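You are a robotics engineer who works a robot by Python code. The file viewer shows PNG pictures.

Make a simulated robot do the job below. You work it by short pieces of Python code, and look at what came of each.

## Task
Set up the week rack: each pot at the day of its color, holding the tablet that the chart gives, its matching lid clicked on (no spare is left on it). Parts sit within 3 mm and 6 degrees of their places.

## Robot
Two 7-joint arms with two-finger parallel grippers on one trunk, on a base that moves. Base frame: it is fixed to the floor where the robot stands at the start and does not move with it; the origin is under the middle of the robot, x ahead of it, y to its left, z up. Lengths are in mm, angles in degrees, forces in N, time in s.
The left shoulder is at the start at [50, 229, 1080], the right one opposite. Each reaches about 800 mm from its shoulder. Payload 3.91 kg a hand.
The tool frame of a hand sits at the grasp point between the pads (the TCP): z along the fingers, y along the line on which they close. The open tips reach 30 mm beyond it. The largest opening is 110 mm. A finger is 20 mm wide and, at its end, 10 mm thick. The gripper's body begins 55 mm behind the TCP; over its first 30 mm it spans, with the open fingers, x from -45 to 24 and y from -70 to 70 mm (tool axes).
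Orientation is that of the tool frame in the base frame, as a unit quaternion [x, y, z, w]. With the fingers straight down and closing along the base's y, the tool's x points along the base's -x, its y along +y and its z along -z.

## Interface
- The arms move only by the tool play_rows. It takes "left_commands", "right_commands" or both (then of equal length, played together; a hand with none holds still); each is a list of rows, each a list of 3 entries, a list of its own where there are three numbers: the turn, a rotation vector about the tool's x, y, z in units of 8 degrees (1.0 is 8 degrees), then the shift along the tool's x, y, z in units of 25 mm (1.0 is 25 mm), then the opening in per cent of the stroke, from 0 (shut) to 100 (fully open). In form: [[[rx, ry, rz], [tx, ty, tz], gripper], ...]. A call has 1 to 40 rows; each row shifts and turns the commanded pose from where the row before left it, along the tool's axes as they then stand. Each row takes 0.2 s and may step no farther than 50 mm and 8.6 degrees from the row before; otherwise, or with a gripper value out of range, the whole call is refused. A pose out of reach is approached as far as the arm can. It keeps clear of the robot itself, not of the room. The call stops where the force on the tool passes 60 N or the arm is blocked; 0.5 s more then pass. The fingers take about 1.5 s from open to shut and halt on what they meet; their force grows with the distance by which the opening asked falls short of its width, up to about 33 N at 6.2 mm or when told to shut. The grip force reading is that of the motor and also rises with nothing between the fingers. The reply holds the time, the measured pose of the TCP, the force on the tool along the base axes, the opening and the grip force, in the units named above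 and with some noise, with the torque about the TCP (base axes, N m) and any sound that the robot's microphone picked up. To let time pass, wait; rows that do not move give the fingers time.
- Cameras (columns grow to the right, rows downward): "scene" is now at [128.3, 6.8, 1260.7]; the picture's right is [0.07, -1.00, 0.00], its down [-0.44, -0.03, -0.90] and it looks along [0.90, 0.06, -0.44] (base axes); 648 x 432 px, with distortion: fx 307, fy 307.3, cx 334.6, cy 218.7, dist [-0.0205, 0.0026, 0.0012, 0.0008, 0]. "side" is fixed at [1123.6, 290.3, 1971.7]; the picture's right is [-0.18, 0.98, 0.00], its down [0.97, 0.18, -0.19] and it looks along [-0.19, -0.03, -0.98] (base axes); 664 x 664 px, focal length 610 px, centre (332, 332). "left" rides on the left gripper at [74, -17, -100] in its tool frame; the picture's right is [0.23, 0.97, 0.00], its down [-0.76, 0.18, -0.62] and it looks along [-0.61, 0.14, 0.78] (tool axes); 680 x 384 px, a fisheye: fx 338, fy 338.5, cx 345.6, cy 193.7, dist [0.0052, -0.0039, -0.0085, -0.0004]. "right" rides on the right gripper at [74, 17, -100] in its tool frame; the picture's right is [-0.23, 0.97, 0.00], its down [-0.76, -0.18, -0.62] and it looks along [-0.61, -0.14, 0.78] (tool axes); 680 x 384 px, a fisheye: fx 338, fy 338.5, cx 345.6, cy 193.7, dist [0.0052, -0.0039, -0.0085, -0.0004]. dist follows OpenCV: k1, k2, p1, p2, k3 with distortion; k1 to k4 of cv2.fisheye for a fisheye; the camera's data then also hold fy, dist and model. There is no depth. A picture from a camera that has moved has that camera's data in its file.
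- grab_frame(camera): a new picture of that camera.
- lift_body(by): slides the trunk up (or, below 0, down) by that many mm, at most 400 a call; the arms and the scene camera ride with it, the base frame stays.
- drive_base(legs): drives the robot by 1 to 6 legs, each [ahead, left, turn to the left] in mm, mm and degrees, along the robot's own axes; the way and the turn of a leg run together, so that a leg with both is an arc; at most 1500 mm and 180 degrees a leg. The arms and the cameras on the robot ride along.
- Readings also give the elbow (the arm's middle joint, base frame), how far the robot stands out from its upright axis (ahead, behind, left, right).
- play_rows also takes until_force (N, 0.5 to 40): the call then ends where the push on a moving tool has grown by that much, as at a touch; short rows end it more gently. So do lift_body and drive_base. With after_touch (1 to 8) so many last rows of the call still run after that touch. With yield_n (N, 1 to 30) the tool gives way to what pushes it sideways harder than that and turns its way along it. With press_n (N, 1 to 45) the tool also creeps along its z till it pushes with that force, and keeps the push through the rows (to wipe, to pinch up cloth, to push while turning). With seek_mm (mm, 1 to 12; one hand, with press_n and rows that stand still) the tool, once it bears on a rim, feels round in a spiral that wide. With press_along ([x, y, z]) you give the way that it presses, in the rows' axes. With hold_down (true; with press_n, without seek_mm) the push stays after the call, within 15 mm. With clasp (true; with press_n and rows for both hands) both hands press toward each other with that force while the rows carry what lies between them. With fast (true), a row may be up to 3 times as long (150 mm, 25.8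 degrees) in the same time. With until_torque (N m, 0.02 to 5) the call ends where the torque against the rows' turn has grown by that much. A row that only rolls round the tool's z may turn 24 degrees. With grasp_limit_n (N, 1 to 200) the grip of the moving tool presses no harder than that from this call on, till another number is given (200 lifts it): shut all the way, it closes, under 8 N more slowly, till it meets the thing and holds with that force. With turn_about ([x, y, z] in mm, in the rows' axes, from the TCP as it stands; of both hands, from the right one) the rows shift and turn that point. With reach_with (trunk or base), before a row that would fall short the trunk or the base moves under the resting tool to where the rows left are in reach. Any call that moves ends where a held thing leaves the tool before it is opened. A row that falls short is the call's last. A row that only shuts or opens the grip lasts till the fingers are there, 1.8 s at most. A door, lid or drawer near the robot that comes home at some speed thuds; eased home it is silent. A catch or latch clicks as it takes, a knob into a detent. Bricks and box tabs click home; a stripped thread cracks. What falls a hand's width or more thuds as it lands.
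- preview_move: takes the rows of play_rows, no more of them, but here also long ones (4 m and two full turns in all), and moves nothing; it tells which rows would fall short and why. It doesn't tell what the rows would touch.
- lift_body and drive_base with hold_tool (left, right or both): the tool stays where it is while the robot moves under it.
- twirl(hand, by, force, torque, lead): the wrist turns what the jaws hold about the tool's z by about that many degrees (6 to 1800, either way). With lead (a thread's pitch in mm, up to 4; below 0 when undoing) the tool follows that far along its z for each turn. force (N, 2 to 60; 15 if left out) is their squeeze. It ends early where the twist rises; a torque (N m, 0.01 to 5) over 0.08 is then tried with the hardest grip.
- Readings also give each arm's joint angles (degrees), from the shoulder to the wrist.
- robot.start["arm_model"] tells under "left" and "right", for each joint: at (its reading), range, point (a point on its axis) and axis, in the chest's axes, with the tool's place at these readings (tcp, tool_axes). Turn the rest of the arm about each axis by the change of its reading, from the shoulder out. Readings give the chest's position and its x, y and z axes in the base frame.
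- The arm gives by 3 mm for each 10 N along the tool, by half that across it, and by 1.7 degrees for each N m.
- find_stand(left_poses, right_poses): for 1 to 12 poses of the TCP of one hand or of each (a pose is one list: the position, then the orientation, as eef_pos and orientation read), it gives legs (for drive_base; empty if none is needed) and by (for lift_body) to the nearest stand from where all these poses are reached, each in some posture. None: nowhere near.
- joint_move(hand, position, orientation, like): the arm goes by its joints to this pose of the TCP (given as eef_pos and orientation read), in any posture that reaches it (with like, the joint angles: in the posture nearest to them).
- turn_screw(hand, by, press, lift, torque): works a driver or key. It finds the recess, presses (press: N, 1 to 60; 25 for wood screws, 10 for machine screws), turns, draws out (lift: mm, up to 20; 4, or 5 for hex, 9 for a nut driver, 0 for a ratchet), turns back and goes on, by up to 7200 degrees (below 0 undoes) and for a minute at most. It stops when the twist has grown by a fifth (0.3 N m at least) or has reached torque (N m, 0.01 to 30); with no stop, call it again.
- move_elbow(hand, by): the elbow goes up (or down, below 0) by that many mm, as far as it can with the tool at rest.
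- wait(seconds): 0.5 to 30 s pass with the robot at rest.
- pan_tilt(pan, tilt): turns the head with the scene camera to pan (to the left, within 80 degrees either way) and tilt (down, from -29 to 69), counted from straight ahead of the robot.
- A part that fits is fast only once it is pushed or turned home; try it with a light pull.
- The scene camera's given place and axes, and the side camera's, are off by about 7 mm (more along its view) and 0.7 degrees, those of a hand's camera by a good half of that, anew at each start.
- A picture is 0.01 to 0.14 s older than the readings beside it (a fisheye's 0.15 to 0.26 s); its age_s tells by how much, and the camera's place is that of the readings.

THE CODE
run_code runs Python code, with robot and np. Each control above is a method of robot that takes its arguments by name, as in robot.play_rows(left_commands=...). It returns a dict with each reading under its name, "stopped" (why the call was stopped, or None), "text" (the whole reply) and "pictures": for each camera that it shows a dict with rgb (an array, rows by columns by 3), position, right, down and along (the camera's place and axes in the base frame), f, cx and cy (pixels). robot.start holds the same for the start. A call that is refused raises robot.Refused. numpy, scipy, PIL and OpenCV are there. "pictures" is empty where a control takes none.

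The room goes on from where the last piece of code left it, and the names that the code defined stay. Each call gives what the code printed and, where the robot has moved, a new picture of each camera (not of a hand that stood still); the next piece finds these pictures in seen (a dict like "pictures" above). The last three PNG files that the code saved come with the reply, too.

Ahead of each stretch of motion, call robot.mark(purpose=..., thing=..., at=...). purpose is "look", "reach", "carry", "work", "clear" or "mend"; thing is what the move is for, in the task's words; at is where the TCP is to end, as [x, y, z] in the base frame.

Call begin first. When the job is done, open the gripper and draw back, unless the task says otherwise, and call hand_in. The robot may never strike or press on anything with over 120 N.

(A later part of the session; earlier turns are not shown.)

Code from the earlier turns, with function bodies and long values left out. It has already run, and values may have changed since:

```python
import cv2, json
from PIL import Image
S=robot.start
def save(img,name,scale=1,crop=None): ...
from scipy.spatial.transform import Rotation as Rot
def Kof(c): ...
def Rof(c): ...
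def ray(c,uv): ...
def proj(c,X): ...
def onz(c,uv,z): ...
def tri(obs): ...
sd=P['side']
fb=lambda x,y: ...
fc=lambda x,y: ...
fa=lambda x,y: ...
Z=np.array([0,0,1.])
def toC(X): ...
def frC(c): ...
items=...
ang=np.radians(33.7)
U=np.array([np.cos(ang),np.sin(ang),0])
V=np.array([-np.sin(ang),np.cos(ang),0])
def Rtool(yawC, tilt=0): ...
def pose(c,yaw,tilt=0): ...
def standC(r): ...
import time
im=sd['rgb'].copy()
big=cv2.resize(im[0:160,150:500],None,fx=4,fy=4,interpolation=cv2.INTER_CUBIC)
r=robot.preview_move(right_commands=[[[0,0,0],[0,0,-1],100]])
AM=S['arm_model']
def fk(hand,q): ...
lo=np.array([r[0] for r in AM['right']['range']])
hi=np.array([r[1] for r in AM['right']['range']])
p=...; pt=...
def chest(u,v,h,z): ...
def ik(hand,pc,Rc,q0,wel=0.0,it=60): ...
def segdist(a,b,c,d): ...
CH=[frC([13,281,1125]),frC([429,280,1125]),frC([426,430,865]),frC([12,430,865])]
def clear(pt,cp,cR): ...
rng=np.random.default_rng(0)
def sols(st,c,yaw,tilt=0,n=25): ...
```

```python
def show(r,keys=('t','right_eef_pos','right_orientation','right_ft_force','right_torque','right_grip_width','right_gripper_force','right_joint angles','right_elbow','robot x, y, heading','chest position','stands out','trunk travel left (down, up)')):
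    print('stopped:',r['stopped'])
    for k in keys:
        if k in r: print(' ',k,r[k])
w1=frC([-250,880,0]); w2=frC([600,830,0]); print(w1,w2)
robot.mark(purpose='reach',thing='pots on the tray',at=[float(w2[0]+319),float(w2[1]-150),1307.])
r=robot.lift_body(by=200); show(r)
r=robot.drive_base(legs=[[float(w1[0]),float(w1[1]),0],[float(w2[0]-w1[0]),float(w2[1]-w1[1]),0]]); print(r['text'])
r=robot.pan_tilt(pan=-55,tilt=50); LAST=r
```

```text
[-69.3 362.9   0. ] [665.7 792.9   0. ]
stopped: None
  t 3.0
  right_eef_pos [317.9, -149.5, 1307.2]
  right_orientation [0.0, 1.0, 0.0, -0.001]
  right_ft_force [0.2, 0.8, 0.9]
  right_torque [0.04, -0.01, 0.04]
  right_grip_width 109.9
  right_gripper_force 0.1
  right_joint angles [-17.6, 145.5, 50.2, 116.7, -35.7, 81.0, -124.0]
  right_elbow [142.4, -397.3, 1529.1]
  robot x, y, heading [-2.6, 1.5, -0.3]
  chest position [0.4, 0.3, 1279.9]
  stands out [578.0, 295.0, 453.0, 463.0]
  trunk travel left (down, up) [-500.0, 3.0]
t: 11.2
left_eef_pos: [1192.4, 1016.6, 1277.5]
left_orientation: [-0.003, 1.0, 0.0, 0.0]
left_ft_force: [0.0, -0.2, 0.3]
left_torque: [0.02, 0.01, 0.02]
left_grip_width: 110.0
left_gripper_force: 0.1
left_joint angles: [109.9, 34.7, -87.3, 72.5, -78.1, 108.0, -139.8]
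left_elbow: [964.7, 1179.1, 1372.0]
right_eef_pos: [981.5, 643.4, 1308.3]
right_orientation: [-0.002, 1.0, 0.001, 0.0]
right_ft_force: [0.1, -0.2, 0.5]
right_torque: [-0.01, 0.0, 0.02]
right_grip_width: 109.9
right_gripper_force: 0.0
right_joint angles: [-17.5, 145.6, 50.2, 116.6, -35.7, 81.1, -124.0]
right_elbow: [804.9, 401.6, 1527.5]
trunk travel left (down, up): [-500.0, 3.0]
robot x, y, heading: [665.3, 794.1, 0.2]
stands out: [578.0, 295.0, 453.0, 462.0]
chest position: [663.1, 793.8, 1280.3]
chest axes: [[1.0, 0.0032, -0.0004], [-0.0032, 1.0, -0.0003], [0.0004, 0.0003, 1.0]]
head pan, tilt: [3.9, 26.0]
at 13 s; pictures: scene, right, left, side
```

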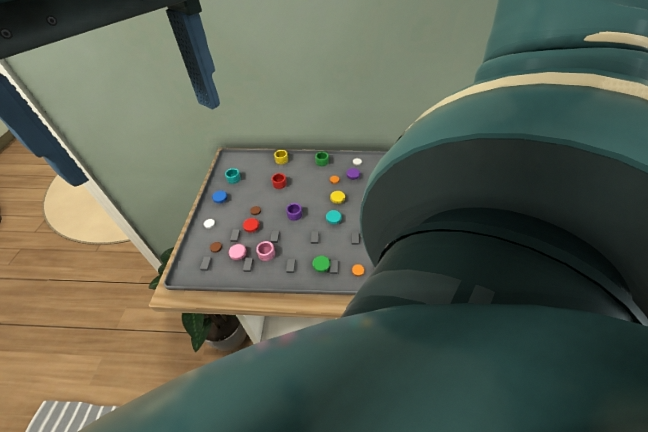

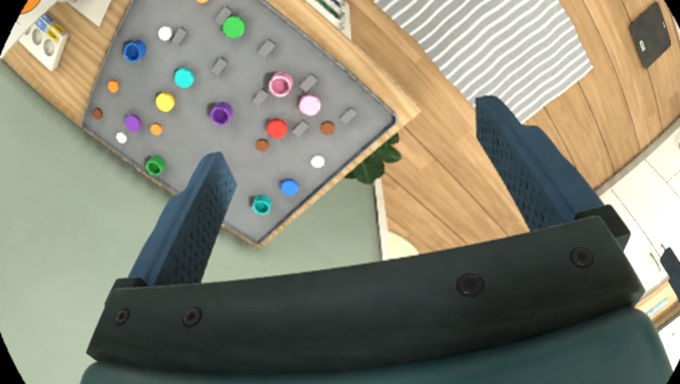

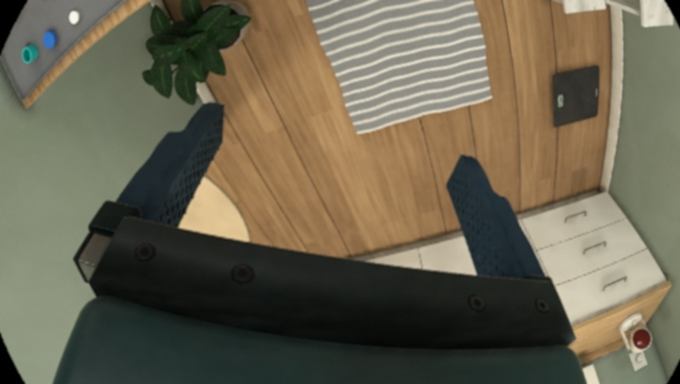

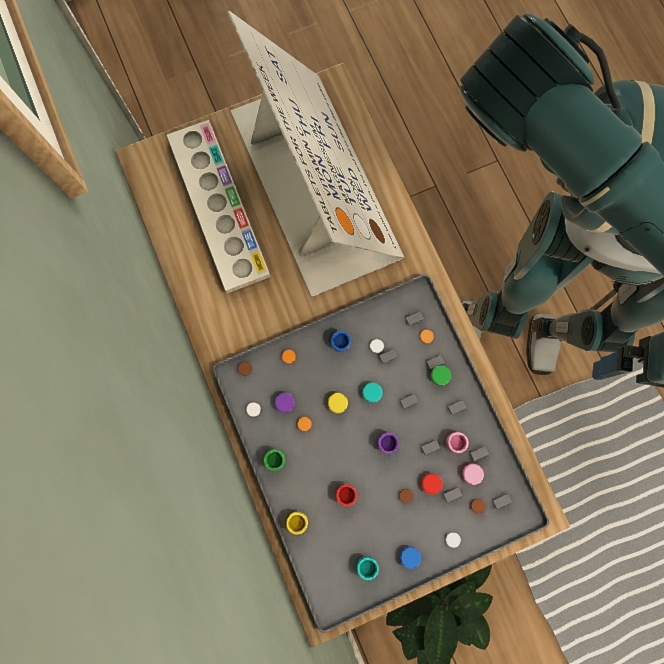

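```python
P1={k:v for k,v in seen.items()}
sd1=P1['side']; sc1=P1['scene']; rh1=P1['right']
big=cv2.resize(sd1['rgb'][130:430,400:664],None,fx=4,fy=4,interpolation=cv2.INTER_CUBIC)
cpos=np.array([663.1,793.8,0])
for X in [(0,0,0),(0,-130,0),(150,-130,0),(0,-200,0),(0,-200,860),(0,-250,860),(100,-130,450),(200,-130,450),(0,-200,450)]:
    p=proj(sd1,cpos+X); q=(int((p[0]-400)*4),int((p[1]-130)*4)); cv2.circle(big,q,5,(255,0,0),-1); cv2.putText(big,str(X),q,0,0.5,(255,255,0),1)
Image.fromarray(big).save('a.png')
save(sc1['rgb'],'b.png',5,(150,135,400,350))
save(rh1['rgb'],'c.png',3,(0,0,430,260))
```

```text
at 13 s; pictures: a.png, b.png, c.png
```

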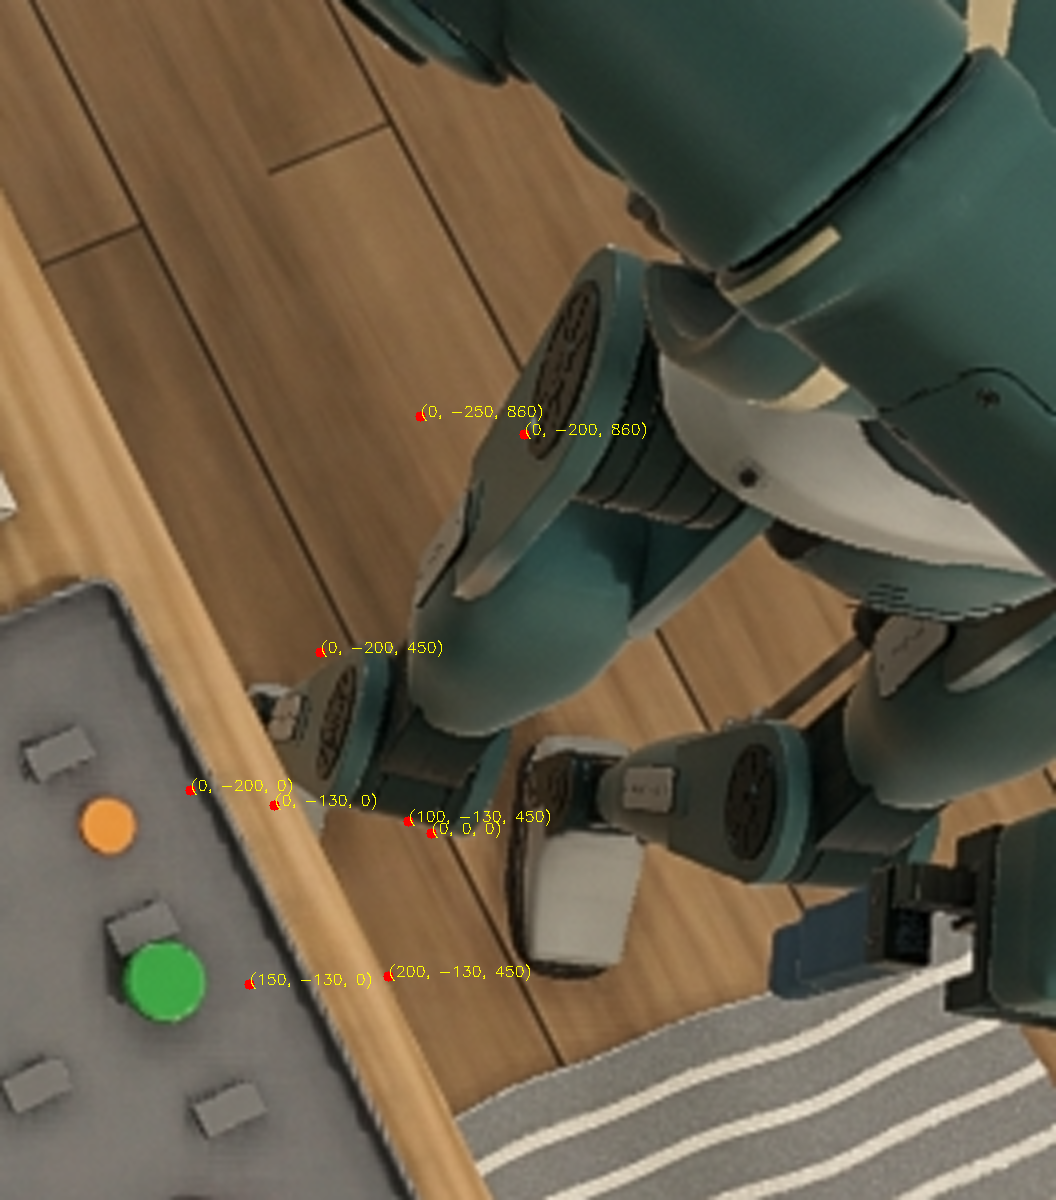

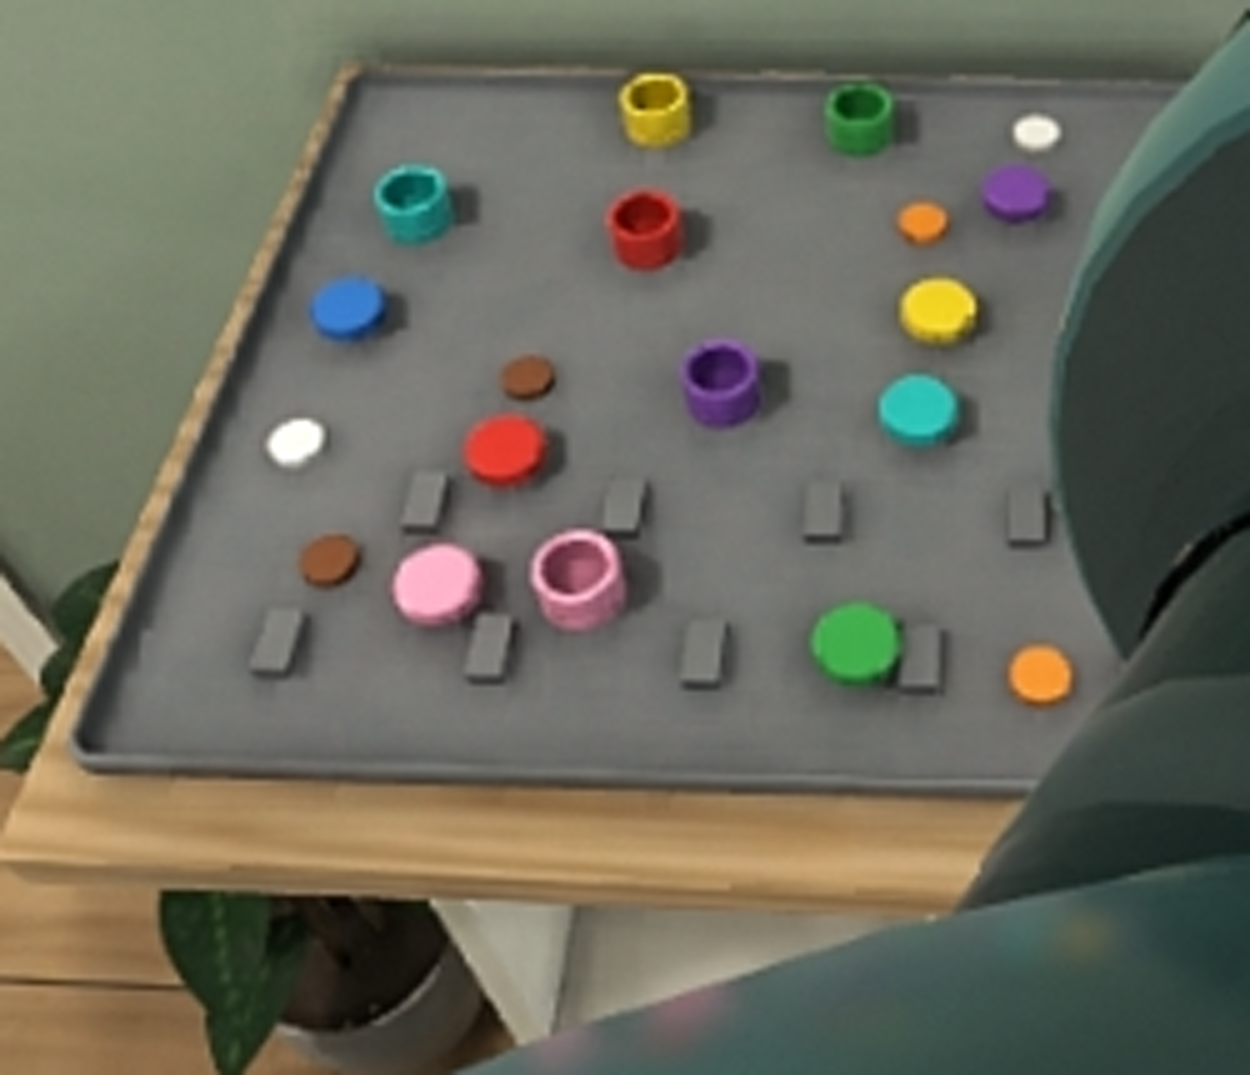

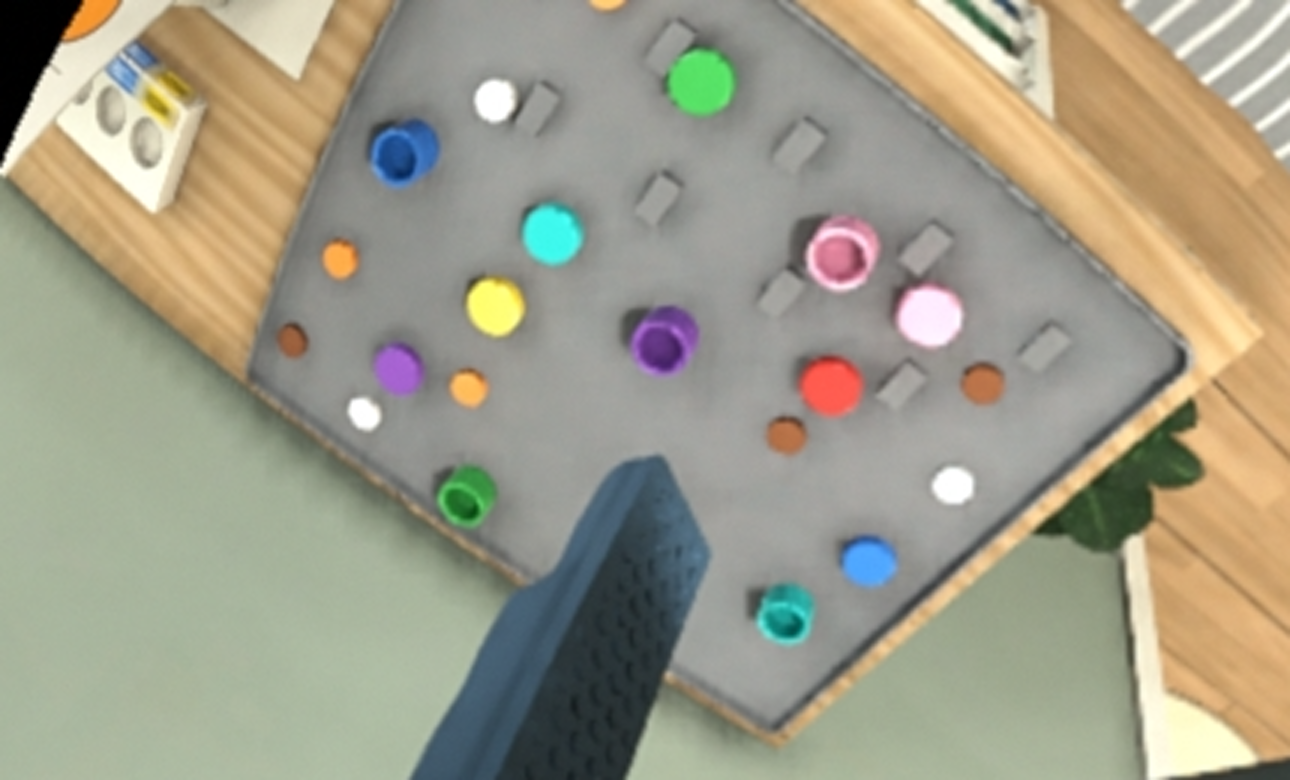

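```python
def best(st,c,yaw,tilt=0,q0=(110,45,110,60,40,60,-100)):
    cp,cR=chest(*st); pc=cR.T@(frC(c)-cp); Rc=cR.T@Rtool(yaw,tilt); out=[]
    for i in range(30):
        q,e=ik('right',pc,Rc,np.array(q0)+rng.normal(0,1,7)*[25,15,25,10,35,10,25])
        if e<3e-3 and q[1]<92 and q[5]>0 and q[0]>30:
            pt=fk('right',q)[2]; d,W=clear(pt,cp,cR); out.append((d,W[3][2],q,np.minimum(q-lo,hi-q).min()))
    return sorted(out,key=lambda o:-o[1])
A_=(673,732,-50,1280); B_=(513,732,-50,1280)
for st,L in [(A_,[([529,249,1010],0,0),([529,249,905],0,0),([331,140,914],0,0),([238,142,914],0,0),([191,144,914],0,10),([191,144,914],0,0),([788,55,905],80,10),([676,59,905],80,10),([903,136,905],0,0),([919,210,897],0,0),([581,399,897],0,0),([888,353,897],0,0)]),
             (B_,[([51,147,914],0,0),([98,146,914],0,0),([836,368,897],0,0),([823,245,897],0,0)])]:
  for c,yaw,tl in L:
    o=best(st,c,yaw,tl); print(st[0],c,yaw,tl,len(o))
    for s in ([o[0],o[len(o)//2],o[-1]] if o else []): print('    ',round(s[0]),round(s[1]),s[2],round(s[3]))
```

```text
673 [529, 249, 1010] 0 0 25
     129 1490 [ 140.3   20.4  146.4  127.    38.2   12.2 -125.6] 1
     129 1478 [ 134.2   12.2  142.7  127.    65.1   20.5 -148.6] 4
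     129 1305 [  96.2  -18.5  112.5  127.    97.9   70.1 -158.7] 4
673 [529, 249, 905] 0 0 8
     109 1341 [ 104.3    4.3  142.9  117.6  104.3   36.  -172. ] 0
     109 1340 [ 104.3    4.3  142.9  117.6  104.3   36.  -172. ] 0
     108 1278 [  92.    -8.8  130.8  117.6  109.6   53.7 -164.5] 8
673 [331, 140, 914] 0 0 29
     113 1363 [ 132.2   60.8  143.7   82.4   -4.5   26.8 -112.9] 3
     120 1339 [ 110.2   44.5  136.6   82.4   52.8   36.1 -150.9] 10
     96 1211 [  77.3   24.5  114.6   82.4   99.6   69.7 -161.1] 11
673 [238, 142, 914] 0 0 30
     103 1335 [ 133.3   69.6  136.9   67.7    2.6   36.1 -127.4] 10
     111 1313 [ 107.5   57.5  134.9   67.7   46.5   43.3 -151.6] 12
     59 1168 [  63.5   37.2  110.8   67.7  108.1   78.8 -160.6] 11
673 [191, 144, 914] 0 10 30
     98 1327 [ 136.5   72.8  136.1   65.   -17.2   32.5 -113.6] 11
     106 1314 [ 111.5   62.6  137.1   64.9   26.7   33.7 -139.6] 10
     104 1267 [  90.    51.4  129.2   64.9   66.3   45.8 -157.4] 15
673 [191, 144, 914] 0 0 30
     94 1312 [ 134.    76.   136.4   57.3    0.8   42.4 -130.5] 11
     99 1308 [ 117.7   70.9  139.2   57.2   20.9   43.7 -140.6] 8
     95 1245 [  82.1   54.8  128.3   57.2   75.6   61.  -159.9] 12
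673 [788, 55, 905] 80 10 27
     298 1277 [  92.5   -4.9  147.    53.9   40.9   40.1 -157.1] 0
     298 1277 [  92.5   -4.9  147.    53.9   41.    40.1 -157.1] 0
     304 1207 [  77.2  -16.1  105.6   54.    86.9   57.5 -168.4] 4
673 [676, 59, 905] 80 10 0
673 [903, 136, 905] 0 0 30
     309 1255 [ 88.5 -13.7 147.   41.4  41.3  54.9 -62.2] 0
     311 1249 [ 87.  -15.7 139.8  41.4  49.3  56.7 -64.4] 7
     311 1186 [ 71.3 -22.5  89.2  41.4  96.8  72.8 -69.8] 0
673 [919, 210, 897] 0 0 0
673 [581, 399, 897] 0 0 0
673 [888, 353, 897] 0 0 0
513 [51, 147, 914] 0 0 30
     95 1325 [ 140.3   74.3  133.    63.2   -3.5   38.9 -126.6] 14
     103 1318 [ 117.    66.3  136.6   63.2   28.1   41.3 -144. ] 10
     33 1089 [  36.1   37.1   94.5   63.3  141.1   95.9 -149.3] 19
513 [98, 146, 914] 0 0 30
     104 1345 [ 134.4   67.2  136.5   72.8    2.6   33.  -125.8] 11
     111 1323 [ 109.6   54.8  134.4   72.7   47.7   40.6 -152.4] 13
     34 1154 [  61.5   32.3  107.7   72.7  112.5   81.8 -160.5] 12
513 [836, 368, 897] 0 0 0
513 [823, 245, 897] 0 0 0
at 13 s; pictures: none, as the robot has not moved
```

```python
def swivel(W):
    a=W[5]-W[1]; a/=np.linalg.norm(a); e=W[3]-W[1]; e-=a*(e@a); up=Z-a*(Z@a); up/=np.linalg.norm(up); rt=np.cross(a,up)
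    return np.degrees(np.arctan2(e@rt,e@up))
def fam1(st,c,yaw,tilt=0,n=30):
    cp,cR=chest(*st); pc=cR.T@(frC(c)-cp); Rc=cR.T@Rtool(yaw,tilt); out=[]
    for i in range(n):
        j1=rng.uniform(-60,80)
        q,e=ik('right',pc,Rc,[j1,rng.uniform(100,140),np.clip(-85-j1+rng.normal(0,45),-140,140),70,rng.normal(0,30),45,-100],it=30)
        if e<3e-3 and q[1]>90 and q[5]>0:
            pt=fk('right',q)[2]; d,W=clear(pt,cp,cR); out.append((swivel(W),d,W[3][2],q,np.minimum(q-lo,hi-q).min()))
    return sorted(out,key=lambda o:o[0])
LA=[([529,249,905],0,0),([331,140,914],0,0),([238,142,914],0,0),([191,144,914],0,0),([145,145,914],0,0),([788,55,905],80,10),([676,59,905],80,10),([903,136,905],0,0),([919,210,897],0,0),([581,399,897],0,0),([888,353,897],0,0),([922,290,897],0,0)]
for st in [(560,715,-5,1280),(560,715,-5,1200)]:
  print(st)
  for c,yaw,tl in LA:
    o=fam1(st,c,yaw,tl)
    if not o: print(c,'none'); continue
    b=max(o,key=lambda s:s[4]); u0=min(o,key=lambda s:abs(s[0]))
    print(c,'sw %d..%d'%(o[0][0],o[-1][0]),'| best margin sw %d clr %d m %d'%(b[0],b[1],b[4]),np.round(b[3]),'| up sw %d clr %d'%(u0[0],u0[1]))
```

```text
(560, 715, -5, 1280)
[529, 249, 905] sw 28..28 | best margin sw 28 clr 83 m 15 [  59.  130. -132.  128. -125.   27.    6.] | up sw 28 clr 83
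[331, 140, 914] sw 12..19 | best margin sw 19 clr 111 m 3 [  64.  139. -144.   89.  -41.   27.  -97.] | up sw 12 clr 116
[238, 142, 914] sw 26..26 | best margin sw 26 clr 93 m 0 [  76.  147. -147.   71.  -41.   40. -112.] | up sw 26 clr 93
[191, 144, 914] none
[145, 145, 914] none
[788, 55, 905] sw -11..57 | best margin sw 57 clr 212 m 54 [ 41.  92. -80.  83. -95.  51. -88.] | up sw 0 clr 294
[676, 59, 905] sw -7..33 | best margin sw 33 clr 234 m 41 [ 22. 106. -81.  95. -88.  31. -90.] | up sw 1 clr 281
[903, 136, 905] none
[919, 210, 897] none
[581, 399, 897] none
[888, 353, 897] sw 19..19 | best margin sw 19 clr 301 m 0 [-65. 147.   4. 111. -87.  17.  53.] | up sw 19 clr 301
[922, 290, 897] none
(560, 715, -5, 1200)
[529, 249, 905] none
[331, 140, 914] sw -39..18 | best margin sw 3 clr 113 m 9 [  40.  137. -137.   95.   -7.   29. -122.] | up sw 0 clr 115
[238, 142, 914] sw 10..15 | best margin sw 15 clr 93 m 1 [  58.  146. -144.   78.  -23.   41. -121.] | up sw 10 clr 97
[191, 144, 914] none
[145, 145, 914] none
[788, 55, 905] sw -9..63 | best margin sw 63 clr 161 m 46 [ 41. 100. -70.  91. -93.  61. -90.] | up sw 0 clr 262
[676, 59, 905] sw -7..42 | best margin sw 42 clr 176 m 30 [ 34. 117. -82. 102. -85.  42. -96.] | up sw 0 clr 250
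[903, 136, 905] sw -6..55 | best margin sw 32 clr 251 m 20 [-45. 123.  -5.  84. -49.  44. -16.] | up sw 0 clr 267
[919, 210, 897] sw 6..66 | best margin sw 36 clr 256 m 18 [-48. 125.   2.  95. -61.  41.   3.] | up sw 6 clr 267
[581, 399, 897] none
[888, 353, 897] none
[922, 290, 897] sw 19..19 | best margin sw 19 clr 267 m 2 [-49. 144.  -4. 106. -47.  26.   8.] | up sw 19 clr 267
at 13 s; pictures: none, as the robot has not moved
```

```python
for hnd in ('right','left'):
    p,R,pt,ax=fk(hnd,[0]*7); print(hnd,np.round(ax,2).tolist(),np.round(R,2).tolist(),pt[3],pt[5])
```

```text
right [[0.0, -1.0, 0.0], [-1.0, 0.0, 0.0], [-0.0, -0.0, -1.0], [0.0, -1.0, 0.0], [-0.0, -0.0, -1.0], [0.0, -1.0, 0.0], [-0.0, 0.0, -1.0]] [[-1.0, -0.0, -0.0], [-0.0, 1.0, 0.0], [0.0, 0.0, -1.0]] [  69.9 -229.  -310. ] [  49.9 -229.  -610.1]
left [[0.0, -1.0, 0.0], [1.0, 0.0, 0.0], [-0.0, -0.0, 1.0], [0.0, -1.0, -0.0], [-0.0, 0.0, 1.0], [0.0, -1.0, 0.0], [0.0, 0.0, 1.0]] [[-1.0, -0.0, -0.0], [-0.0, 1.0, -0.0], [0.0, -0.0, -1.0]] [  70.   229.  -310.1] [  50.1  229.  -610.1]
at 13 s; pictures: none, as the robot has not moved
```

```python
def Ry(a): c,s=np.cos(a),np.sin(a); return np.array([[c,0,s],[0,1,0],[-s,0,c]])
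R0=np.diag([-1.,1,-1]); L1=np.hypot(310,20); L2=np.hypot(300,20); OFF=np.arctan2(20,310)+np.arctan2(20,300)
def wrap(a): return (a+180)%360-180
def aik(hand,pc,Rc,sw):
    # sw: elbow swivel from straight up, >0 = outward; returns joint solutions (chest frame)
    sg=-1 if hand=='right' else 1
    Sx=np.array([50,sg*229.,0]); Wp=pc-190*Rc[:,2]; a=Wp-Sx; d=np.linalg.norm(a)
    if d>L1+L2-0.5: return [],None,Wp
    a/=d; bend=np.pi-np.arccos((L1**2+L2**2-d*d)/(2*L1*L2)); q4=bend+OFF
    al=np.arccos((L1**2+d*d-L2**2)/(2*L1*d))
    up=Z-a*(Z@a); up/=np.linalg.norm(up); out=np.cross(a,up)*(-sg)
    n=np.cos(np.radians(sw))*up+np.sin(np.radians(sw))*out
    E=Sx+L1*(np.cos(al)*a+np.sin(al)*n)
    e0=np.array([20,0,-310.]); w0=e0+Ry(-q4)@np.array([-20,0,-300.])
    def fr(e,w):
        x=w/np.linalg.norm(w); y=e-x*(e@x); y/=np.linalg.norm(y); return np.c_[x,y,np.cross(x,y)]
    R3=fr(E-Sx,Wp-Sx)@fr(e0,w0).T
    y,x,z=Rot.from_matrix(R3).as_euler('YXZ',degrees=True)
    Rw=(R3@Ry(-q4)).T@Rc@R0.T
    a5,a6,a7=Rot.from_matrix(Rw).as_euler('ZYZ',degrees=True)
    a5,a6,a7=a5+180,-a6,a7+180
    res=[]
    for (yy,xx,zz) in ((y,x,z),(y+180,180-x,z+180)):
        q=wrap(np.array([-yy,sg*xx,sg*zz,np.degrees(q4),sg*a5,-a6,sg*a7])); res.append(q)
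    return res,E,Wp
import warnings; warnings.filterwarnings('ignore')
for hnd in ('right','left'):
    p,R,pt,ax=fk(hnd,AM[hnd]['at'])
    for sw in (30,60,90): print(hnd,sw,[np.round(q) for q in aik(hnd,p,R,sw)[0]])
    print(AM[hnd]['at'])
def margin(q): return np.minimum(q-lo,hi-q).min()
def scan(hand,st,c,yaw,tilt=0,minclr=85,m=5):
    cp,cR=chest(*st); pc=cR.T@(frC(c)-cp); Rc=cR.T@Rtool(yaw,tilt); s={}
    for sw in range(-60,181,10):
        qs,E,Wp=aik(hand,pc,Rc,sw)
        if not qs: return 'FAR'
        Sx=np.array([50,-229 if hand=='right' else 229,0]); Ww=np.array([Sx,E,Wp])@cR.T+cp
        d=min(segdist(Ww[i],Ww[i+1],CH[j],CH[j+1]) for i in (0,1) for j in (0,1))
        for q in qs:
            if margin(q)>m:
                f='F1' if q[1]>90 else ('F2' if q[2]<60 else 'F3')
                s.setdefault(f,[]).append((sw,d))
    o=''
    for f,l in sorted(s.items()):
        ok=[a for a,d in l if d>minclr]
        o+=' %s[%d..%d ok:%s max%d]'%(f,l[0][0],l[-1][0],('%d..%d'%(ok[0],ok[-1]) if ok else '-'),max(d for a,d in l))
    return o
def stand_for(hand,su,h,z=1280,gap=35):
    a=np.radians(h); sg=-1 if hand=='right' else 1
    ptsb=np.array([[125,185],[125,-185],[80,197],[80,-197],[-100,197],[-100,-197],[130,0]])
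    ext=max(-(ptsb[:,0]*np.sin(a)+ptsb[:,1]*np.cos(a)))
    return (su-(50*np.cos(a)-sg*229*np.sin(a)),481+ext+gap,h,z)
LA=[([331,140,914],0,0),([238,142,914],0,0),([191,144,914],0,0),([529,249,905],0,0),([788,55,905],80,10),([676,59,905],80,10),([903,136,905],0,0),([919,210,897],0,0),([581,399,897],0,0),([888,353,897],0,0)]
for hand,h in (('right',-30),('right',-50),('right',-70)):
    st=stand_for(hand,540,h); print(hand,np.round(st))
    for c,yaw,tl in LA: print('  ',c,scan(hand,st,c,yaw,tl))
for hand,h in (('left',-110),('left',-130)):
    st=stand_for(hand,540,h); print(hand,np.round(st))
    for c,yaw,tl in LA: print('  ',c,scan(hand,st,c,yaw if yaw else 0,tl))
```

```text
right 30 [array([ 174.,   24., -145.,  117.,  -24.,   74., -137.]), array([  -6.,  156.,   35.,  117.,  -24.,   74., -137.])]
right 60 [array([ 151.,   40., -116.,  117.,  -43.,   88., -115.]), array([ -29.,  140.,   64.,  117.,  -43.,   88., -115.])]
right 90 [array([117.,  43., -76., 117., -56., 108., -98.]), array([-63., 137., 104., 117., -56., 108., -98.])]
[-17.55, 145.55, 50.2, 116.58, -35.68, 81.12, -123.99]
left 30 [array([ 143.,   16., -154.,   72.,  -28.,   79., -161.]), array([ -37.,  164.,   26.,   72.,  -28.,   79., -161.])]
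left 60 [array([ 131.,   30., -125.,   72.,  -54.,   91., -148.]), array([ -49.,  150.,   55.,   72.,  -54.,   91., -148.])]
left 90 [array([ 111.,   35.,  -90.,   72.,  -77.,  107., -140.]), array([ -69.,  145.,   90.,   72.,  -77.,  107., -140.])]
[109.82, 34.66, -87.33, 72.47, -78.15, 108.03, -139.84]
right [ 611.  739.  -30. 1280.]
   [331, 140, 914]  F1[-30..100 ok:-30..40 max127] F3[-40..150 ok:-40..-10 max127]
   [238, 142, 914]  F1[-40..100 ok:-40..30 max121] F3[-50..150 ok:-50..-30 max121]
   [191, 144, 914]  F1[-40..110 ok:-40..20 max113] F3[-60..150 ok:-60..-40 max113]
   [529, 249, 905]  F1[-20..90 ok:-20..20 max108] F2[100..140 ok:- max47] F3[10..20 ok:10..20 max100]
   [788, 55, 905]  F2[50..140 ok:50..140 max210]
   [676, 59, 905]  F2[60..140 ok:60..80 max156] F3[-60..-40 ok:-60..-40 max294]
   [903, 136, 905]  F2[50..150 ok:50..150 max248] F3[-60..-50 ok:-60..-50 max302]
   [919, 210, 897]  F2[50..150 ok:50..150 max259] F3[-50..-50 ok:-50..-50 max302]
   [581, 399, 897] 
   [888, 353, 897]  F2[50..150 ok:50..150 max275]
right [ 683.  731.  -50. 1280.]
   [331, 140, 914]  F1[-10..130 ok:-10..40 max116] F2[80..150 ok:- max50] F3[-60..20 ok:-60..20 max119]
   [238, 142, 914]  F1[-10..140 ok:-10..20 max105] F2[80..140 ok:- max31] F3[-60..150 ok:-60..10 max110]
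   [191, 144, 914]  F1[-10..140 ok:-10..10 max95] F2[80..140 ok:- max30] F3[-60..150 ok:-60..10 max99]
   [529, 249, 905]  F1[10..60 ok:10..20 max99] F2[80..140 ok:- max49]
   [788, 55, 905]  F2[50..140 ok:50..140 max211] F3[-50..-50 ok:-50..-50 max308]
   [676, 59, 905]  F2[50..150 ok:50..150 max176] F3[-60..-50 ok:-60..-50 max300]
   [903, 136, 905]  F2[50..150 ok:50..150 max257]
   [919, 210, 897]  F2[50..150 ok:50..150 max266]
   [581, 399, 897] 
   [888, 353, 897]  F2[50..150 ok:50..150 max282]
right [ 738.  697.  -70. 1280.]
   [331, 140, 914]  F2[60..150 ok:- max60] F3[-60..-40 ok:-60..-40 max109]
   [238, 142, 914]  F2[50..150 ok:- max59] F3[-60..-40 ok:-60..-40 max97]
   [191, 144, 914]  F2[40..150 ok:- max59] F3[-60..-50 ok:- max80]
   [529, 249, 905]  F2[60..140 ok:- max52] F3[-50..-50 ok:-50..-50 max108]
   [788, 55, 905]  F2[50..140 ok:50..140 max215]
   [676, 59, 905]  F2[50..150 ok:50..150 max168]
   [903, 136, 905]  F2[50..150 ok:50..150 max270]
   [919, 210, 897]  F2[50..150 ok:50..150 max274]
   [581, 399, 897]  F2[70..140 ok:70..140 max150]
   [888, 353, 897]  F2[40..150 ok:40..150 max307]
left [ 342.  697. -110. 1280.]
   [331, 140, 914]  F2[50..150 ok:50..80 max106]
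   [238, 142, 914]  F2[50..150 ok:50..60 max95]
   [191, 144, 914]  F2[50..150 ok:- max80]
   [529, 249, 905]  F2[60..140 ok:60..140 max108]
   [788, 55, 905]  F2[40..160 ok:40..160 max312] F3[-60..-50 ok:-60..-50 max215]
   [676, 59, 905]  F2[160..160 ok:160..160 max225] F3[-60..-40 ok:-60..-40 max190]
   [903, 136, 905]  F2[40..150 ok:40..150 max324] F3[-60..-50 ok:-60..-50 max270]
   [919, 210, 897]  F2[50..150 ok:50..150 max346] F3[-60..-40 ok:-60..-40 max288]
   [581, 399, 897]  F2[80..140 ok:80..140 max174]
   [888, 353, 897]  F1[-20..110 ok:-20..110 max348] F2[100..130 ok:100..130 max348] F3[-60..150 ok:-60..150 max347]
left [ 397.  731. -130. 1280.]
   [331, 140, 914]  F2[50..150 ok:50..100 max116] F3[-50..-50 ok:- max76]
   [238, 142, 914]  F2[50..150 ok:50..80 max108]
   [191, 144, 914]  F2[50..150 ok:50..70 max98]
   [529, 249, 905]  F1[10..10 ok:10..10 max107] F2[70..140 ok:70..140 max108] F3[-60..-50 ok:- max58]
   [788, 55, 905]  F1[20..40 ok:20..40 max305] F2[50..160 ok:50..160 max308] F3[-60..-40 ok:-60..-40 max228]
   [676, 59, 905]  F1[10..50 ok:10..50 max299] F2[60..160 ok:60..160 max301] F3[-60..-40 ok:-60..-40 max199]
   [903, 136, 905]  F1[10..130 ok:10..130 max316] F2[60..140 ok:60..140 max319] F3[-60..150 ok:-60..150 max311]
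   [919, 210, 897]  F1[-20..150 ok:-20..150 max326] F2[90..110 ok:90..110 max326] F3[-60..150 ok:-60..150 max323]
   [581, 399, 897] 
   [888, 353, 897]  F1[-40..60 ok:-40..60 max326] F3[-60..150 ok:-60..150 max326]
at 13 s; pictures: none, as the robot has not moved
```

```python
T={k:toC(onz(sd,fa(*a),890 if k[:3]=='pot' else 875 if k[:3]=='lid' else 869)) for k,a in items.items()}
RK={'MON':(331,140),'TUE':(285,141),'WED':(238,142),'THU':(191,144),'FRI':(145,145),'SAT':(98,146),'SUN':(51,147)}
def scan2(st,c,yaw,tilt=0,sws=(50,60,70,80,90,110)):
    cp,cR=chest(*st); pc=cR.T@(frC(c)-cp); Rc=cR.T@Rtool(yaw,tilt); o=''
    for sw in sws:
        qs,E,Wp=aik('left',pc,Rc,sw)
        if not qs: return 'FAR'
        Ww=np.array([[50,229,0],E,Wp])@cR.T+cp
        d=min(segdist(Ww[i],Ww[i+1],CH[j],CH[j+1]) for i in (0,1) for j in (0,1))
        q=min(qs,key=lambda q:q[1]); mm=np.minimum(q-lo,hi-q)
        o+=' %3d/%4d(j%d)'%(d,mm.min(),mm.argmin()+1)
        if sw==70: qq=np.round(q)
    return o+' '+str(qq)
for su,h in ((540,-120),(400,-120)):
    st=stand_for('left',su,h,gap=30); print(np.round(st))
    for k,c in RK.items(): print('%-11s'%k,scan2(st,[*c,914],180))
    for k,c in T.items():
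        if k in('wh2','br1'): continue
        yw=100 if k in('pot_yellow','pot_green') else 180
        print('%-11s'%k,scan2(st,[c[0],c[1],900],yw,8 if yw==100 else 0))
```

```text
[ 367.  712. -120. 1280.]
MON          113/   9(j3) 108/  20(j3) 102/  32(j3)  95/  45(j3)  88/  40(j6)  75/  28(j6) [  84.   39. -115.   79.  -89.   61.  -19.]
TUE          110/  11(j3) 106/  21(j3)  98/  32(j3)  87/  44(j3)  77/  40(j6)  57/  29(j6) [  84.   31. -114.   72.  -87.   62.  -19.]
WED          104/  12(j3) 100/  22(j3)  93/  33(j3)  81/  43(j3)  66/  40(j6)  38/  30(j6) [  83.   23. -114.   63.  -84.   63.  -20.]
THU           92/  13(j3)  88/  23(j3)  82/  33(j3)  72/  37(j2)  59/  38(j2)  25/  32(j6) [  82.   13. -114.   52.  -80.   65.  -22.]
FRI           70/-155(j2)  67/  23(j2)  62/  24(j2)  56/  25(j2)  48/  26(j2)  30/  25(j2) [  79.    2. -114.   34.  -76.   68.  -28.]
SAT         FAR
SUN         FAR
pot_blue     109/ -13(j3) 109/   2(j3) 109/  28(j4) 109/  28(j4) 109/  28(j4) 109/  26(j6) [  74.   79. -112.  116. -111.   59.  -17.]
pot_purple   302/ -66(j1) 302/ -35(j1) 302/ -14(j1) 302/   0(j1) 302/  10(j1) 302/  25(j1) [ -80.   70.   47.  105. -104.   59.  -59.]
pot_pink     333/ -41(j1) 333/ -29(j1) 333/ -19(j1) 333/ -10(j1) 333/  -2(j1) 333/  12(j1) [ -86.   47.   50.  116. -111.   59.  -70.]
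pot_green    289/   6(j3) 291/  27(j7) 292/  27(j7) 292/  27(j7) 290/  25(j7) 283/  20(j7) [  59.   76.  -88.   70.  -92.   54. -144.]
pot_red      328/ -12(j3) 329/   1(j1) 329/  23(j1) 329/  31(j1) 328/  36(j1) 323/  30(j6) [-42.  82.  14.  76. -89.  61. -79.]
pot_yellow   305/   0(j7) 307/   2(j7) 308/   3(j7) 307/   3(j7) 306/   3(j7) 298/   0(j7) [  41.   77.  -68.   52.  -83.   56. -168.]
pot_teal     320/  39(j4) 321/  39(j4) 321/  39(j4) 321/  39(j4) 320/  39(j4) 315/  35(j6) [  -2.   79.  -23.   41.  -78.   65. -109.]
lid_purple   226/   0(j3) 227/  19(j3) 228/  45(j3) 227/  48(j6) 227/  41(j6) 223/  29(j6) [  71.   74. -101.   84.  -92.   60.  -49.]
lid_yellow   216/ -31(j3) 216/ -16(j3) 216/  40(j4) 216/  40(j4) 216/  40(j4) 216/  27(j6) [  -9.   86.  -25.  103. -102.   59.  -43.]
lid_teal     208/  -1(j1) 208/ -60(j1) 208/  -7(j1) 208/  10(j1) 208/  19(j1) 208/  26(j6) [ -74.   80.   37.  116. -111.   59.  -37.]
lid_green    241/ -45(j1) 241/ -28(j1) 241/ -17(j1) 241/  -8(j1) 241/  -1(j1) 241/  10(j4) [ -83.   56.   38.  134. -129.   61.  -38.]
lid_red      333/ -43(j1) 333/ -28(j1) 333/ -16(j1) 333/  -6(j1) 333/   2(j1) 333/  17(j1) [ -83.   57.   52.   99. -100.   59.  -80.]
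lid_pink     333/ -38(j1) 333/ -28(j1) 333/ -19(j1) 333/ -11(j1) 333/  -3(j1) 333/  12(j1) [ -85.   44.   53.  106. -104.   58.  -84.]
lid_blue     333/ -23(j1) 333/  -7(j1) 333/   3(j1) 333/  12(j1) 333/  19(j1) 331/  32(j6) [ -63.   72.   37.   61.  -84.   62. -105.]
or1          154/   0(j3) 155/  14(j3) 155/  36(j3) 155/  48(j6) 155/  41(j6) 154/  28(j6) [  78.   69. -111.   94.  -97.   59.  -32.]
or2          255/  -7(j3) 256/  16(j3) 257/  55(j6) 257/  48(j6) 256/  41(j6) 253/  29(j6) [ 57.  81. -87.  86. -93.  60. -54.]
or3          175/-112(j1) 175/ -26(j1) 175/  -5(j1) 175/   2(j1) 175/   4(j4) 175/   4(j4) [ -72.   74.   20.  140. -138.   64.  -12.]
wh1          132/ -30(j3) 132/ -20(j3) 132/  17(j4) 132/  17(j4) 132/  17(j4) 132/  17(j4) [ -11.   87.  -31.  126. -120.   60.  -15.]
wh3          333/ -33(j1) 333/ -22(j1) 333/ -12(j1) 333/  -3(j1) 333/   4(j1) 333/  19(j1) [ -78.   59.   51.   77.  -90.   60. -102.]
br2          333/ -47(j1) 333/ -27(j1) 333/ -12(j1) 333/  -1(j1) 333/   8(j1) 333/  24(j1) [-79.  66.  49.  90. -95.  59. -81.]
br3          333/ -36(j1) 333/ -26(j1) 333/ -17(j1) 333/  -9(j1) 333/  -1(j1) 333/  13(j1) [-84.  47.  54.  94. -97.  59. -96.]
[ 227.  712. -120. 1280.]
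MON          108/   1(j3) 100/  15(j3)  87/  32(j3)  75/  47(j6)  62/  40(j6)  43/  27(j6) [  84.   62. -114.   91.  -94.   60.  -29.]
TUE          111/   4(j3) 104/  17(j3)  92/  32(j3)  75/  47(j6)  58/  40(j6)  29/  27(j6) [  84.   55. -115.   89.  -93.   61.  -24.]
WED          112/   7(j3) 107/  18(j3)  96/  32(j3)  81/  46(j3)  59/  40(j6)  17/  27(j6) [  85.   47. -115.   85.  -91.   61.  -21.]
THU          111/   9(j3) 107/  20(j3)  98/  32(j3)  84/  45(j3)  63/  40(j6)   8/  28(j6) [  84.   40. -115.   80.  -89.   61.  -19.]
FRI          109/  11(j3) 104/  21(j3)  97/  32(j3)  84/  44(j3)  65/  40(j6)  11/  29(j6) [  84.   32. -114.   73.  -87.   62.  -18.]
SAT          103/  12(j3)  99/  22(j3)  92/  32(j3)  81/  43(j3)  64/  40(j6)  18/  30(j6) [  83.   23. -114.   65.  -84.   63.  -19.]
SUN           92/  13(j3)  88/  23(j3)  82/  33(j3)  72/  38(j2)  59/  38(j2)  24/  32(j6) [  82.   14. -114.   53.  -81.   65.  -21.]
pot_blue     109/-102(j1) 109/ -47(j1) 109/ -10(j1) 109/   6(j1) 109/  16(j1) 109/  26(j6) [ -76.   77.   41.  110. -107.   58.  -46.]
pot_purple   293/ -40(j1) 295/ -24(j1) 295/ -11(j1) 294/  -1(j1) 292/   7(j1) 283/  23(j1) [-78.  64.  49.  83. -92.  60. -91.]
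pot_pink     314/ -34(j1) 314/ -25(j1) 314/ -17(j1) 314/  -9(j1) 314/  -1(j1) 313/  12(j1) [ -83.   46.   54.   90.  -95.   59. -102.]
pot_green    217/  -5(j7) 218/  -3(j7) 217/  -2(j7) 215/  -1(j7) 212/  -2(j7) 200/  -4(j7) [  36.   77.  -63.   48.  -81.   56. -174.]
pot_red      246/  38(j4) 248/  38(j4) 248/  38(j4) 247/  38(j4) 244/  38(j4) 234/  35(j6) [ -12.   79.  -12.   41.  -78.   65. -112.]
pot_yellow  FAR
pot_teal    FAR
lid_purple   195/  -2(j3) 195/  35(j3) 195/  54(j6) 193/  48(j6) 191/  42(j6) 182/  30(j6) [ 26.  83. -55.  73. -88.  61. -73.]
lid_yellow   211/ -74(j1) 212/ -30(j1) 212/  -5(j1) 212/   9(j1) 211/  19(j1) 207/  28(j6) [-71.  76.  41.  90. -95.  59. -71.]
lid_teal     208/ -52(j1) 208/ -31(j1) 208/ -15(j1) 208/  -3(j1) 208/   6(j1) 208/  22(j1) [ -82.   65.   49.  101. -101.   59.  -70.]
lid_green    241/ -38(j1) 241/ -29(j1) 241/ -20(j1) 241/ -12(j1) 241/  -4(j1) 241/  10(j1) [ -86.   41.   50.  116. -111.   59.  -77.]
lid_red      306/ -27(j1) 307/ -18(j1) 308/  -9(j1) 307/  -1(j1) 305/   5(j1) 296/  19(j1) [ -75.   60.   50.   67.  -86.   62. -112.]
lid_pink     314/ -29(j1) 314/ -21(j1) 314/ -14(j1) 314/  -7(j1) 314/   0(j1) 310/  13(j1) [ -80.   48.   54.   74.  -88.   61. -116.]
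lid_blue    FAR
or1          139/ -16(j3) 140/   9(j3) 139/  53(j4) 138/  48(j6) 137/  41(j6) 131/  28(j6) [ 34.  85. -65.  90. -95.  59. -54.]
or2          223/ -13(j3) 224/  59(j2) 224/  49(j1) 223/  46(j1) 220/  42(j6) 211/  31(j6) [-16.  83. -12.  71. -87.  61. -80.]
or3          175/ -39(j1) 175/ -28(j1) 175/ -19(j1) 175/ -11(j1) 175/  -4(j1) 175/   9(j1) [ -86.   44.   44.  128. -122.   60.  -58.]
wh1          132/ -58(j1) 132/ -34(j1) 132/ -17(j1) 132/  -5(j1) 132/   4(j1) 132/  18(j1) [ -83.   64.   46.  118. -113.   59.  -51.]
wh3         FAR
br2          291/ -18(j1) 292/  -8(j1) 293/   0(j1) 292/   8(j1) 289/  15(j1) 279/  28(j1) [ -66.   68.   40.   56.  -82.   63. -114.]
br3          309/ -20(j1) 310/ -13(j1) 310/  -7(j1) 309/  -1(j1) 308/   4(j1) 301/  16(j1) [ -74.   56.   50.   54.  -82.   63. -129.]
at 13 s; pictures: none, as the robot has not moved
```

```python
def flip(q): q=np.array(q,float); return wrap(np.array([*q[:4],q[4]+180,-q[5],q[6]+180]))
def post(cp,cR,p,R,sw):
    qs,E,Wp=aik('left',cR.T@(p-cp),cR.T@R,sw)
    if not qs: return None
    return flip(min(qs,key=lambda q:q[1]))
def armclear(q,cp,cR):
    p,R,pt,ax=fk('left',q); return clear(pt,cp,cR)[0]
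def sbase(su,h,bv): a=np.radians(h); return (su-(50*np.cos(a)-229*np.sin(a)),bv,h,1280)
stA=sbase(525,-105,665); stB=sbase(370,-105,665); print(stA,stB)
for st,names in ((stA,['MON','TUE','WED','THU','pot_blue','pot_yellow','pot_green','pot_red','pot_teal','or1','or2','wh3','br3','lid_yellow','lid_blue','lid_red','lid_green']),(stB,['FRI','SAT','SUN','pot_purple','pot_pink','or3','wh1','br2','lid_purple','lid_teal','lid_pink'])):
    cp,cR=chest(*st)
    for k in names:
        c=[*RK[k],914] if k in RK else [T[k][0],T[k][1],900]
        R=Rtool(90,8) if k in('pot_yellow','pot_green') else Rtool(0)
        o='%-11s'%k
        for sw in (50,60,70,80,90,110):
            q=post(cp,cR,frC(c),R,sw)
            if q is None: o+=' FAR';break
            mm=np.minimum(q-lo,hi-q); o+=' %3d/%4d(j%d)'%(armclear(q,cp,cR),mm.min(),mm.argmin()+1)
            if sw==70: qq=np.round(q)
        print(o,qq)
cp,cR=chest(*stA)
q0=np.array(LAST['left_joint angles'])
for c in ([560,250,1030],[600,200,1060],[540,150,1080]):
  for sw in (70,85):
    q1=post(cp,cR,frC(c),Rtool(0),sw); pa=np.array([fk('left',q0+(q1-q0)*s)[0] for s in np.linspace(0,1,21)])
    w=pa[-1]-pa[0]; tt=np.clip((pa-pa[0])@w/(w@w),0,1); print(c,sw,np.round(q1),'dev',np.linalg.norm(pa-pa[0]-tt[:,None]*w,axis=1).max(),'minz',pa[:,2].min()-pa[-1,2],pa[10])
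```

```text
(np.float64(316.7439380349294), 665, -105, 1280) (np.float64(161.74393803492939), 665, -105, 1280)
MON         112/  10(j3) 106/  20(j3) 100/  30(j3)  92/  41(j3)  85/  40(j6)  71/  28(j6) [  85.   27. -116.   80.   91.  -61.  -21.]
TUE         110/  12(j3) 105/  21(j3)  97/  31(j3)  86/  41(j3)  74/  40(j6)  54/  29(j6) [  85.   19. -116.   74.   93.  -62.  -20.]
WED         105/  13(j3) 100/  22(j3)  93/  31(j3)  81/  35(j2)  65/  36(j2)  35/  30(j6) [  84.   11. -116.   65.   96.  -63.  -20.]
THU          95/-153(j2)  91/-156(j2)  84/  24(j2)  73/  26(j2)  59/  27(j2)  22/  26(j2) [  82.    2. -116.   55.   99.  -65.  -22.]
pot_blue    109/  -5(j3) 109/   8(j3) 109/  27(j3) 109/  29(j4) 109/  29(j4) 109/  26(j6) [  83.   67. -120.  115.   70.  -59.  -20.]
pot_yellow  294/  20(j3) 296/  36(j3) 297/  44(j4) 296/  44(j4) 294/  44(j4) 287/  43(j6) [ 66.  64. -94.  46. 101. -56.  -5.]
pot_green   286/  10(j3) 288/  26(j3) 289/  43(j3) 288/  55(j6) 287/  49(j6) 279/  39(j6) [  73.   63. -103.   67.   91.  -54.   21.]
pot_red     323/   3(j3) 324/  28(j3) 325/  54(j6) 324/  48(j6) 323/  42(j6) 317/  30(j6) [ 55.  78. -84.  72.  92. -61. -82.]
pot_teal    307/  30(j4) 308/  30(j4) 308/  30(j4) 308/  30(j4) 307/  30(j4) 302/  30(j4) [  54.   68.  -80.   32.  104.  -67. -115.]
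or1         153/   3(j3) 154/  16(j3) 154/  31(j3) 154/  48(j6) 154/  41(j6) 152/  28(j6) [  82.   56. -115.   93.   83.  -59.  -34.]
or2         253/   2(j3) 254/  19(j3) 255/  39(j3) 255/  48(j6) 254/  41(j6) 251/  29(j6) [  76.   68. -107.   84.   87.  -60.  -57.]
wh3         331/ -44(j1) 331/ -15(j1) 331/   0(j1) 331/  11(j1) 331/  20(j1) 331/  30(j6) [ -65.   74.   38.   73.   92.  -61. -106.]
br3         331/ -43(j1) 331/ -27(j1) 331/ -14(j1) 331/  -3(j1) 331/   5(j1) 331/  21(j1) [-80.  63.  50.  90.  84. -59. -99.]
lid_yellow  216/  -8(j3) 216/   9(j3) 216/  39(j3) 216/  42(j4) 216/  41(j6) 216/  27(j6) [  74.   77. -108.  102.   78.  -59.  -46.]
lid_blue    330/  27(j3) 330/  53(j4) 330/  51(j6) 330/  47(j6) 329/  42(j6) 326/  33(j6) [   4.   81.  -31.   55.   98.  -63. -109.]
lid_red     331/ -66(j1) 331/ -32(j1) 331/ -10(j1) 331/   3(j1) 331/  13(j1) 331/  28(j6) [-76.  72.  45.  96.  82. -59. -83.]
lid_green   241/ -71(j1) 241/ -33(j1) 241/ -14(j1) 241/  -3(j1) 241/   4(j1) 241/  11(j4) [-80.  68.  36. 132.  53. -61. -43.]
FRI         109/  11(j3) 104/  20(j3)  96/  30(j3)  83/  41(j3)  62/  40(j6)   7/  28(j6) [  85.   22. -116.   77.   92.  -62.  -19.]
SAT         105/  12(j3) 101/  21(j3)  94/  31(j3)  82/  38(j2)  64/  39(j2)  13/  29(j6) [  84.   14. -116.   70.   94.  -63.  -19.]
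SUN          98/-156(j2)  94/  22(j3)  87/  27(j2)  76/  29(j2)  61/  30(j2)  20/  30(j2) [  83.    5. -116.   60.   97.  -64.  -20.]
pot_purple  285/ -80(j1) 286/ -13(j1) 287/   9(j1) 286/  20(j1) 283/  28(j1) 272/  30(j6) [-57.  79.  28.  76.  91. -61. -98.]
pot_pink    317/ -38(j1) 317/ -23(j1) 317/ -12(j1) 317/  -2(j1) 317/   6(j1) 312/  22(j1) [ -78.   62.   50.   82.   88.  -60. -108.]
or3         175/ -48(j1) 175/ -31(j1) 175/ -18(j1) 175/  -8(j1) 175/   0(j1) 175/  14(j1) [-85.  57.  45. 123.  62. -59. -66.]
wh1         132/-100(j1) 132/ -47(j1) 132/ -11(j1) 132/   5(j1) 132/  15(j1) 132/  26(j6) [-77.  76.  41. 114.  70. -59. -58.]
br2         272/  40(j4) 273/  40(j4) 274/  40(j4) 272/  40(j4) 270/  40(j4) 259/  35(j6) [  -3.   79.  -22.   43.  101.  -65. -123.]
lid_purple  182/   9(j3) 182/  28(j3) 181/  50(j3) 180/  47(j6) 177/  42(j6) 167/  31(j6) [ 67.  71. -96.  67.  94. -62. -79.]
lid_teal    208/-101(j1) 208/ -40(j1) 208/  -3(j1) 208/  12(j1) 208/  22(j1) 206/  27(j6) [-69.  78.  38.  96.  82. -59. -76.]
lid_pink    315/ -26(j1) 316/ -14(j1) 316/  -4(j1) 316/   3(j1) 314/  11(j1) 306/  25(j1) [ -71.   66.   45.   64.   95.  -62. -123.]
[560, 250, 1030] 70 [ 136.   74. -155.  125.   88.  -67.  -30.] dev 119.75212073301586 minz 0.0 [561.6 138.6  41. ]
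[560, 250, 1030] 85 [ 83.  82. -95. 125.  82. -81. -31.] dev 127.28829524265393 minz 0.0 [579.2 148.9  51. ]
[600, 200, 1060] 70 [ 144.   73. -158.  114.   97.  -71.  -44.] dev 139.3512330832921 minz 0.0 [594.5 175.6  82.9]
[600, 200, 1060] 85 [ 101.   82. -107.  114.   89.  -83.  -43.] dev 145.67871625579969 minz 0.0 [609.5 190.3  90.5]
[540, 150, 1080] 70 [ 122.   62. -133.  104.  101.  -73.  -40.] dev 160.2082436633293 minz 0.0 [613.7 130.3  94.2]
[540, 150, 1080] 85 [  98.   68. -101.  104.   92.  -85.  -39.] dev 164.84417474650968 minz 0.0 [628.  151.8 107.3]
at 13 s; pictures: none, as the robot has not moved
```

```python
def chest_now(r): return np.array(r['chest position'],float),np.array(r['chest axes'],float).T
def quat(R): return [float(x) for x in Rot.from_matrix(R).as_quat()]
def fl(x): return [float(a) for a in x]
def sh(r):
    p=np.array(r['left_eef_pos']); R=Rot.from_quat(r['left_orientation']).as_matrix(); cp,cR=chest_now(r); q=np.array(r['left_joint angles'])
    _,_,pt,_=fk('left',q); d,W=clear(pt,cp,cR)
    print('t',r['t'],'stop',r['stopped'],'C',toC(p),'yaw %.1f'%np.degrees(np.arctan2(R[:,0]@V,R[:,0]@U)),'z-axis uv',np.round(np.degrees([R[:,2]@U,R[:,2]@V]),2).tolist(),'F',r['left_ft_force'],'Tq',r['left_torque'],'w',r['left_grip_width'],'gf',r['left_gripper_force'])
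    print('   q',np.round(q),'sw %.0f clr %.0f'%(-swivel(W),d),'chest',toC(cp),[ (k,r[k]) for k in r if 'sound' in k or 'hear' in k])
cp,cR=chest(*stA); ready=frC([560,235,1040]); q1=post(cp,cR,ready,Rtool(0),78); print(q1)
pl=cR.T@(ready-cp); Rl=cR.T@Rtool(0)
cp0,cR0=chest_now(LAST)
robot.mark(purpose='reach',thing='blue pot',at=fl(ready))
r=robot.joint_move(hand='left',position=fl(cp0+cR0@pl),orientation=quat(cR0@Rl),like=fl(q1)); LAST=r; sh(r)
```

```text
[ 118.7   77.9 -131.9  122.6   87.5  -75.4  -32.1]
t 17.6 stop None C [1083.1  925.8 1039.3] yaw 71.4 z-axis uv [-0.18, 0.18] F [-0.6, -0.2, -0.2] Tq [-0.03, -0.02, 0.0] w 110.0 gf 0.1
   q [ 113.   79. -125.  122.   87.  -77.  -32.] sw 80 clr 776 chest [ 598.2  832.  1280.7] []
at 18 s; pictures: scene, left, side
```

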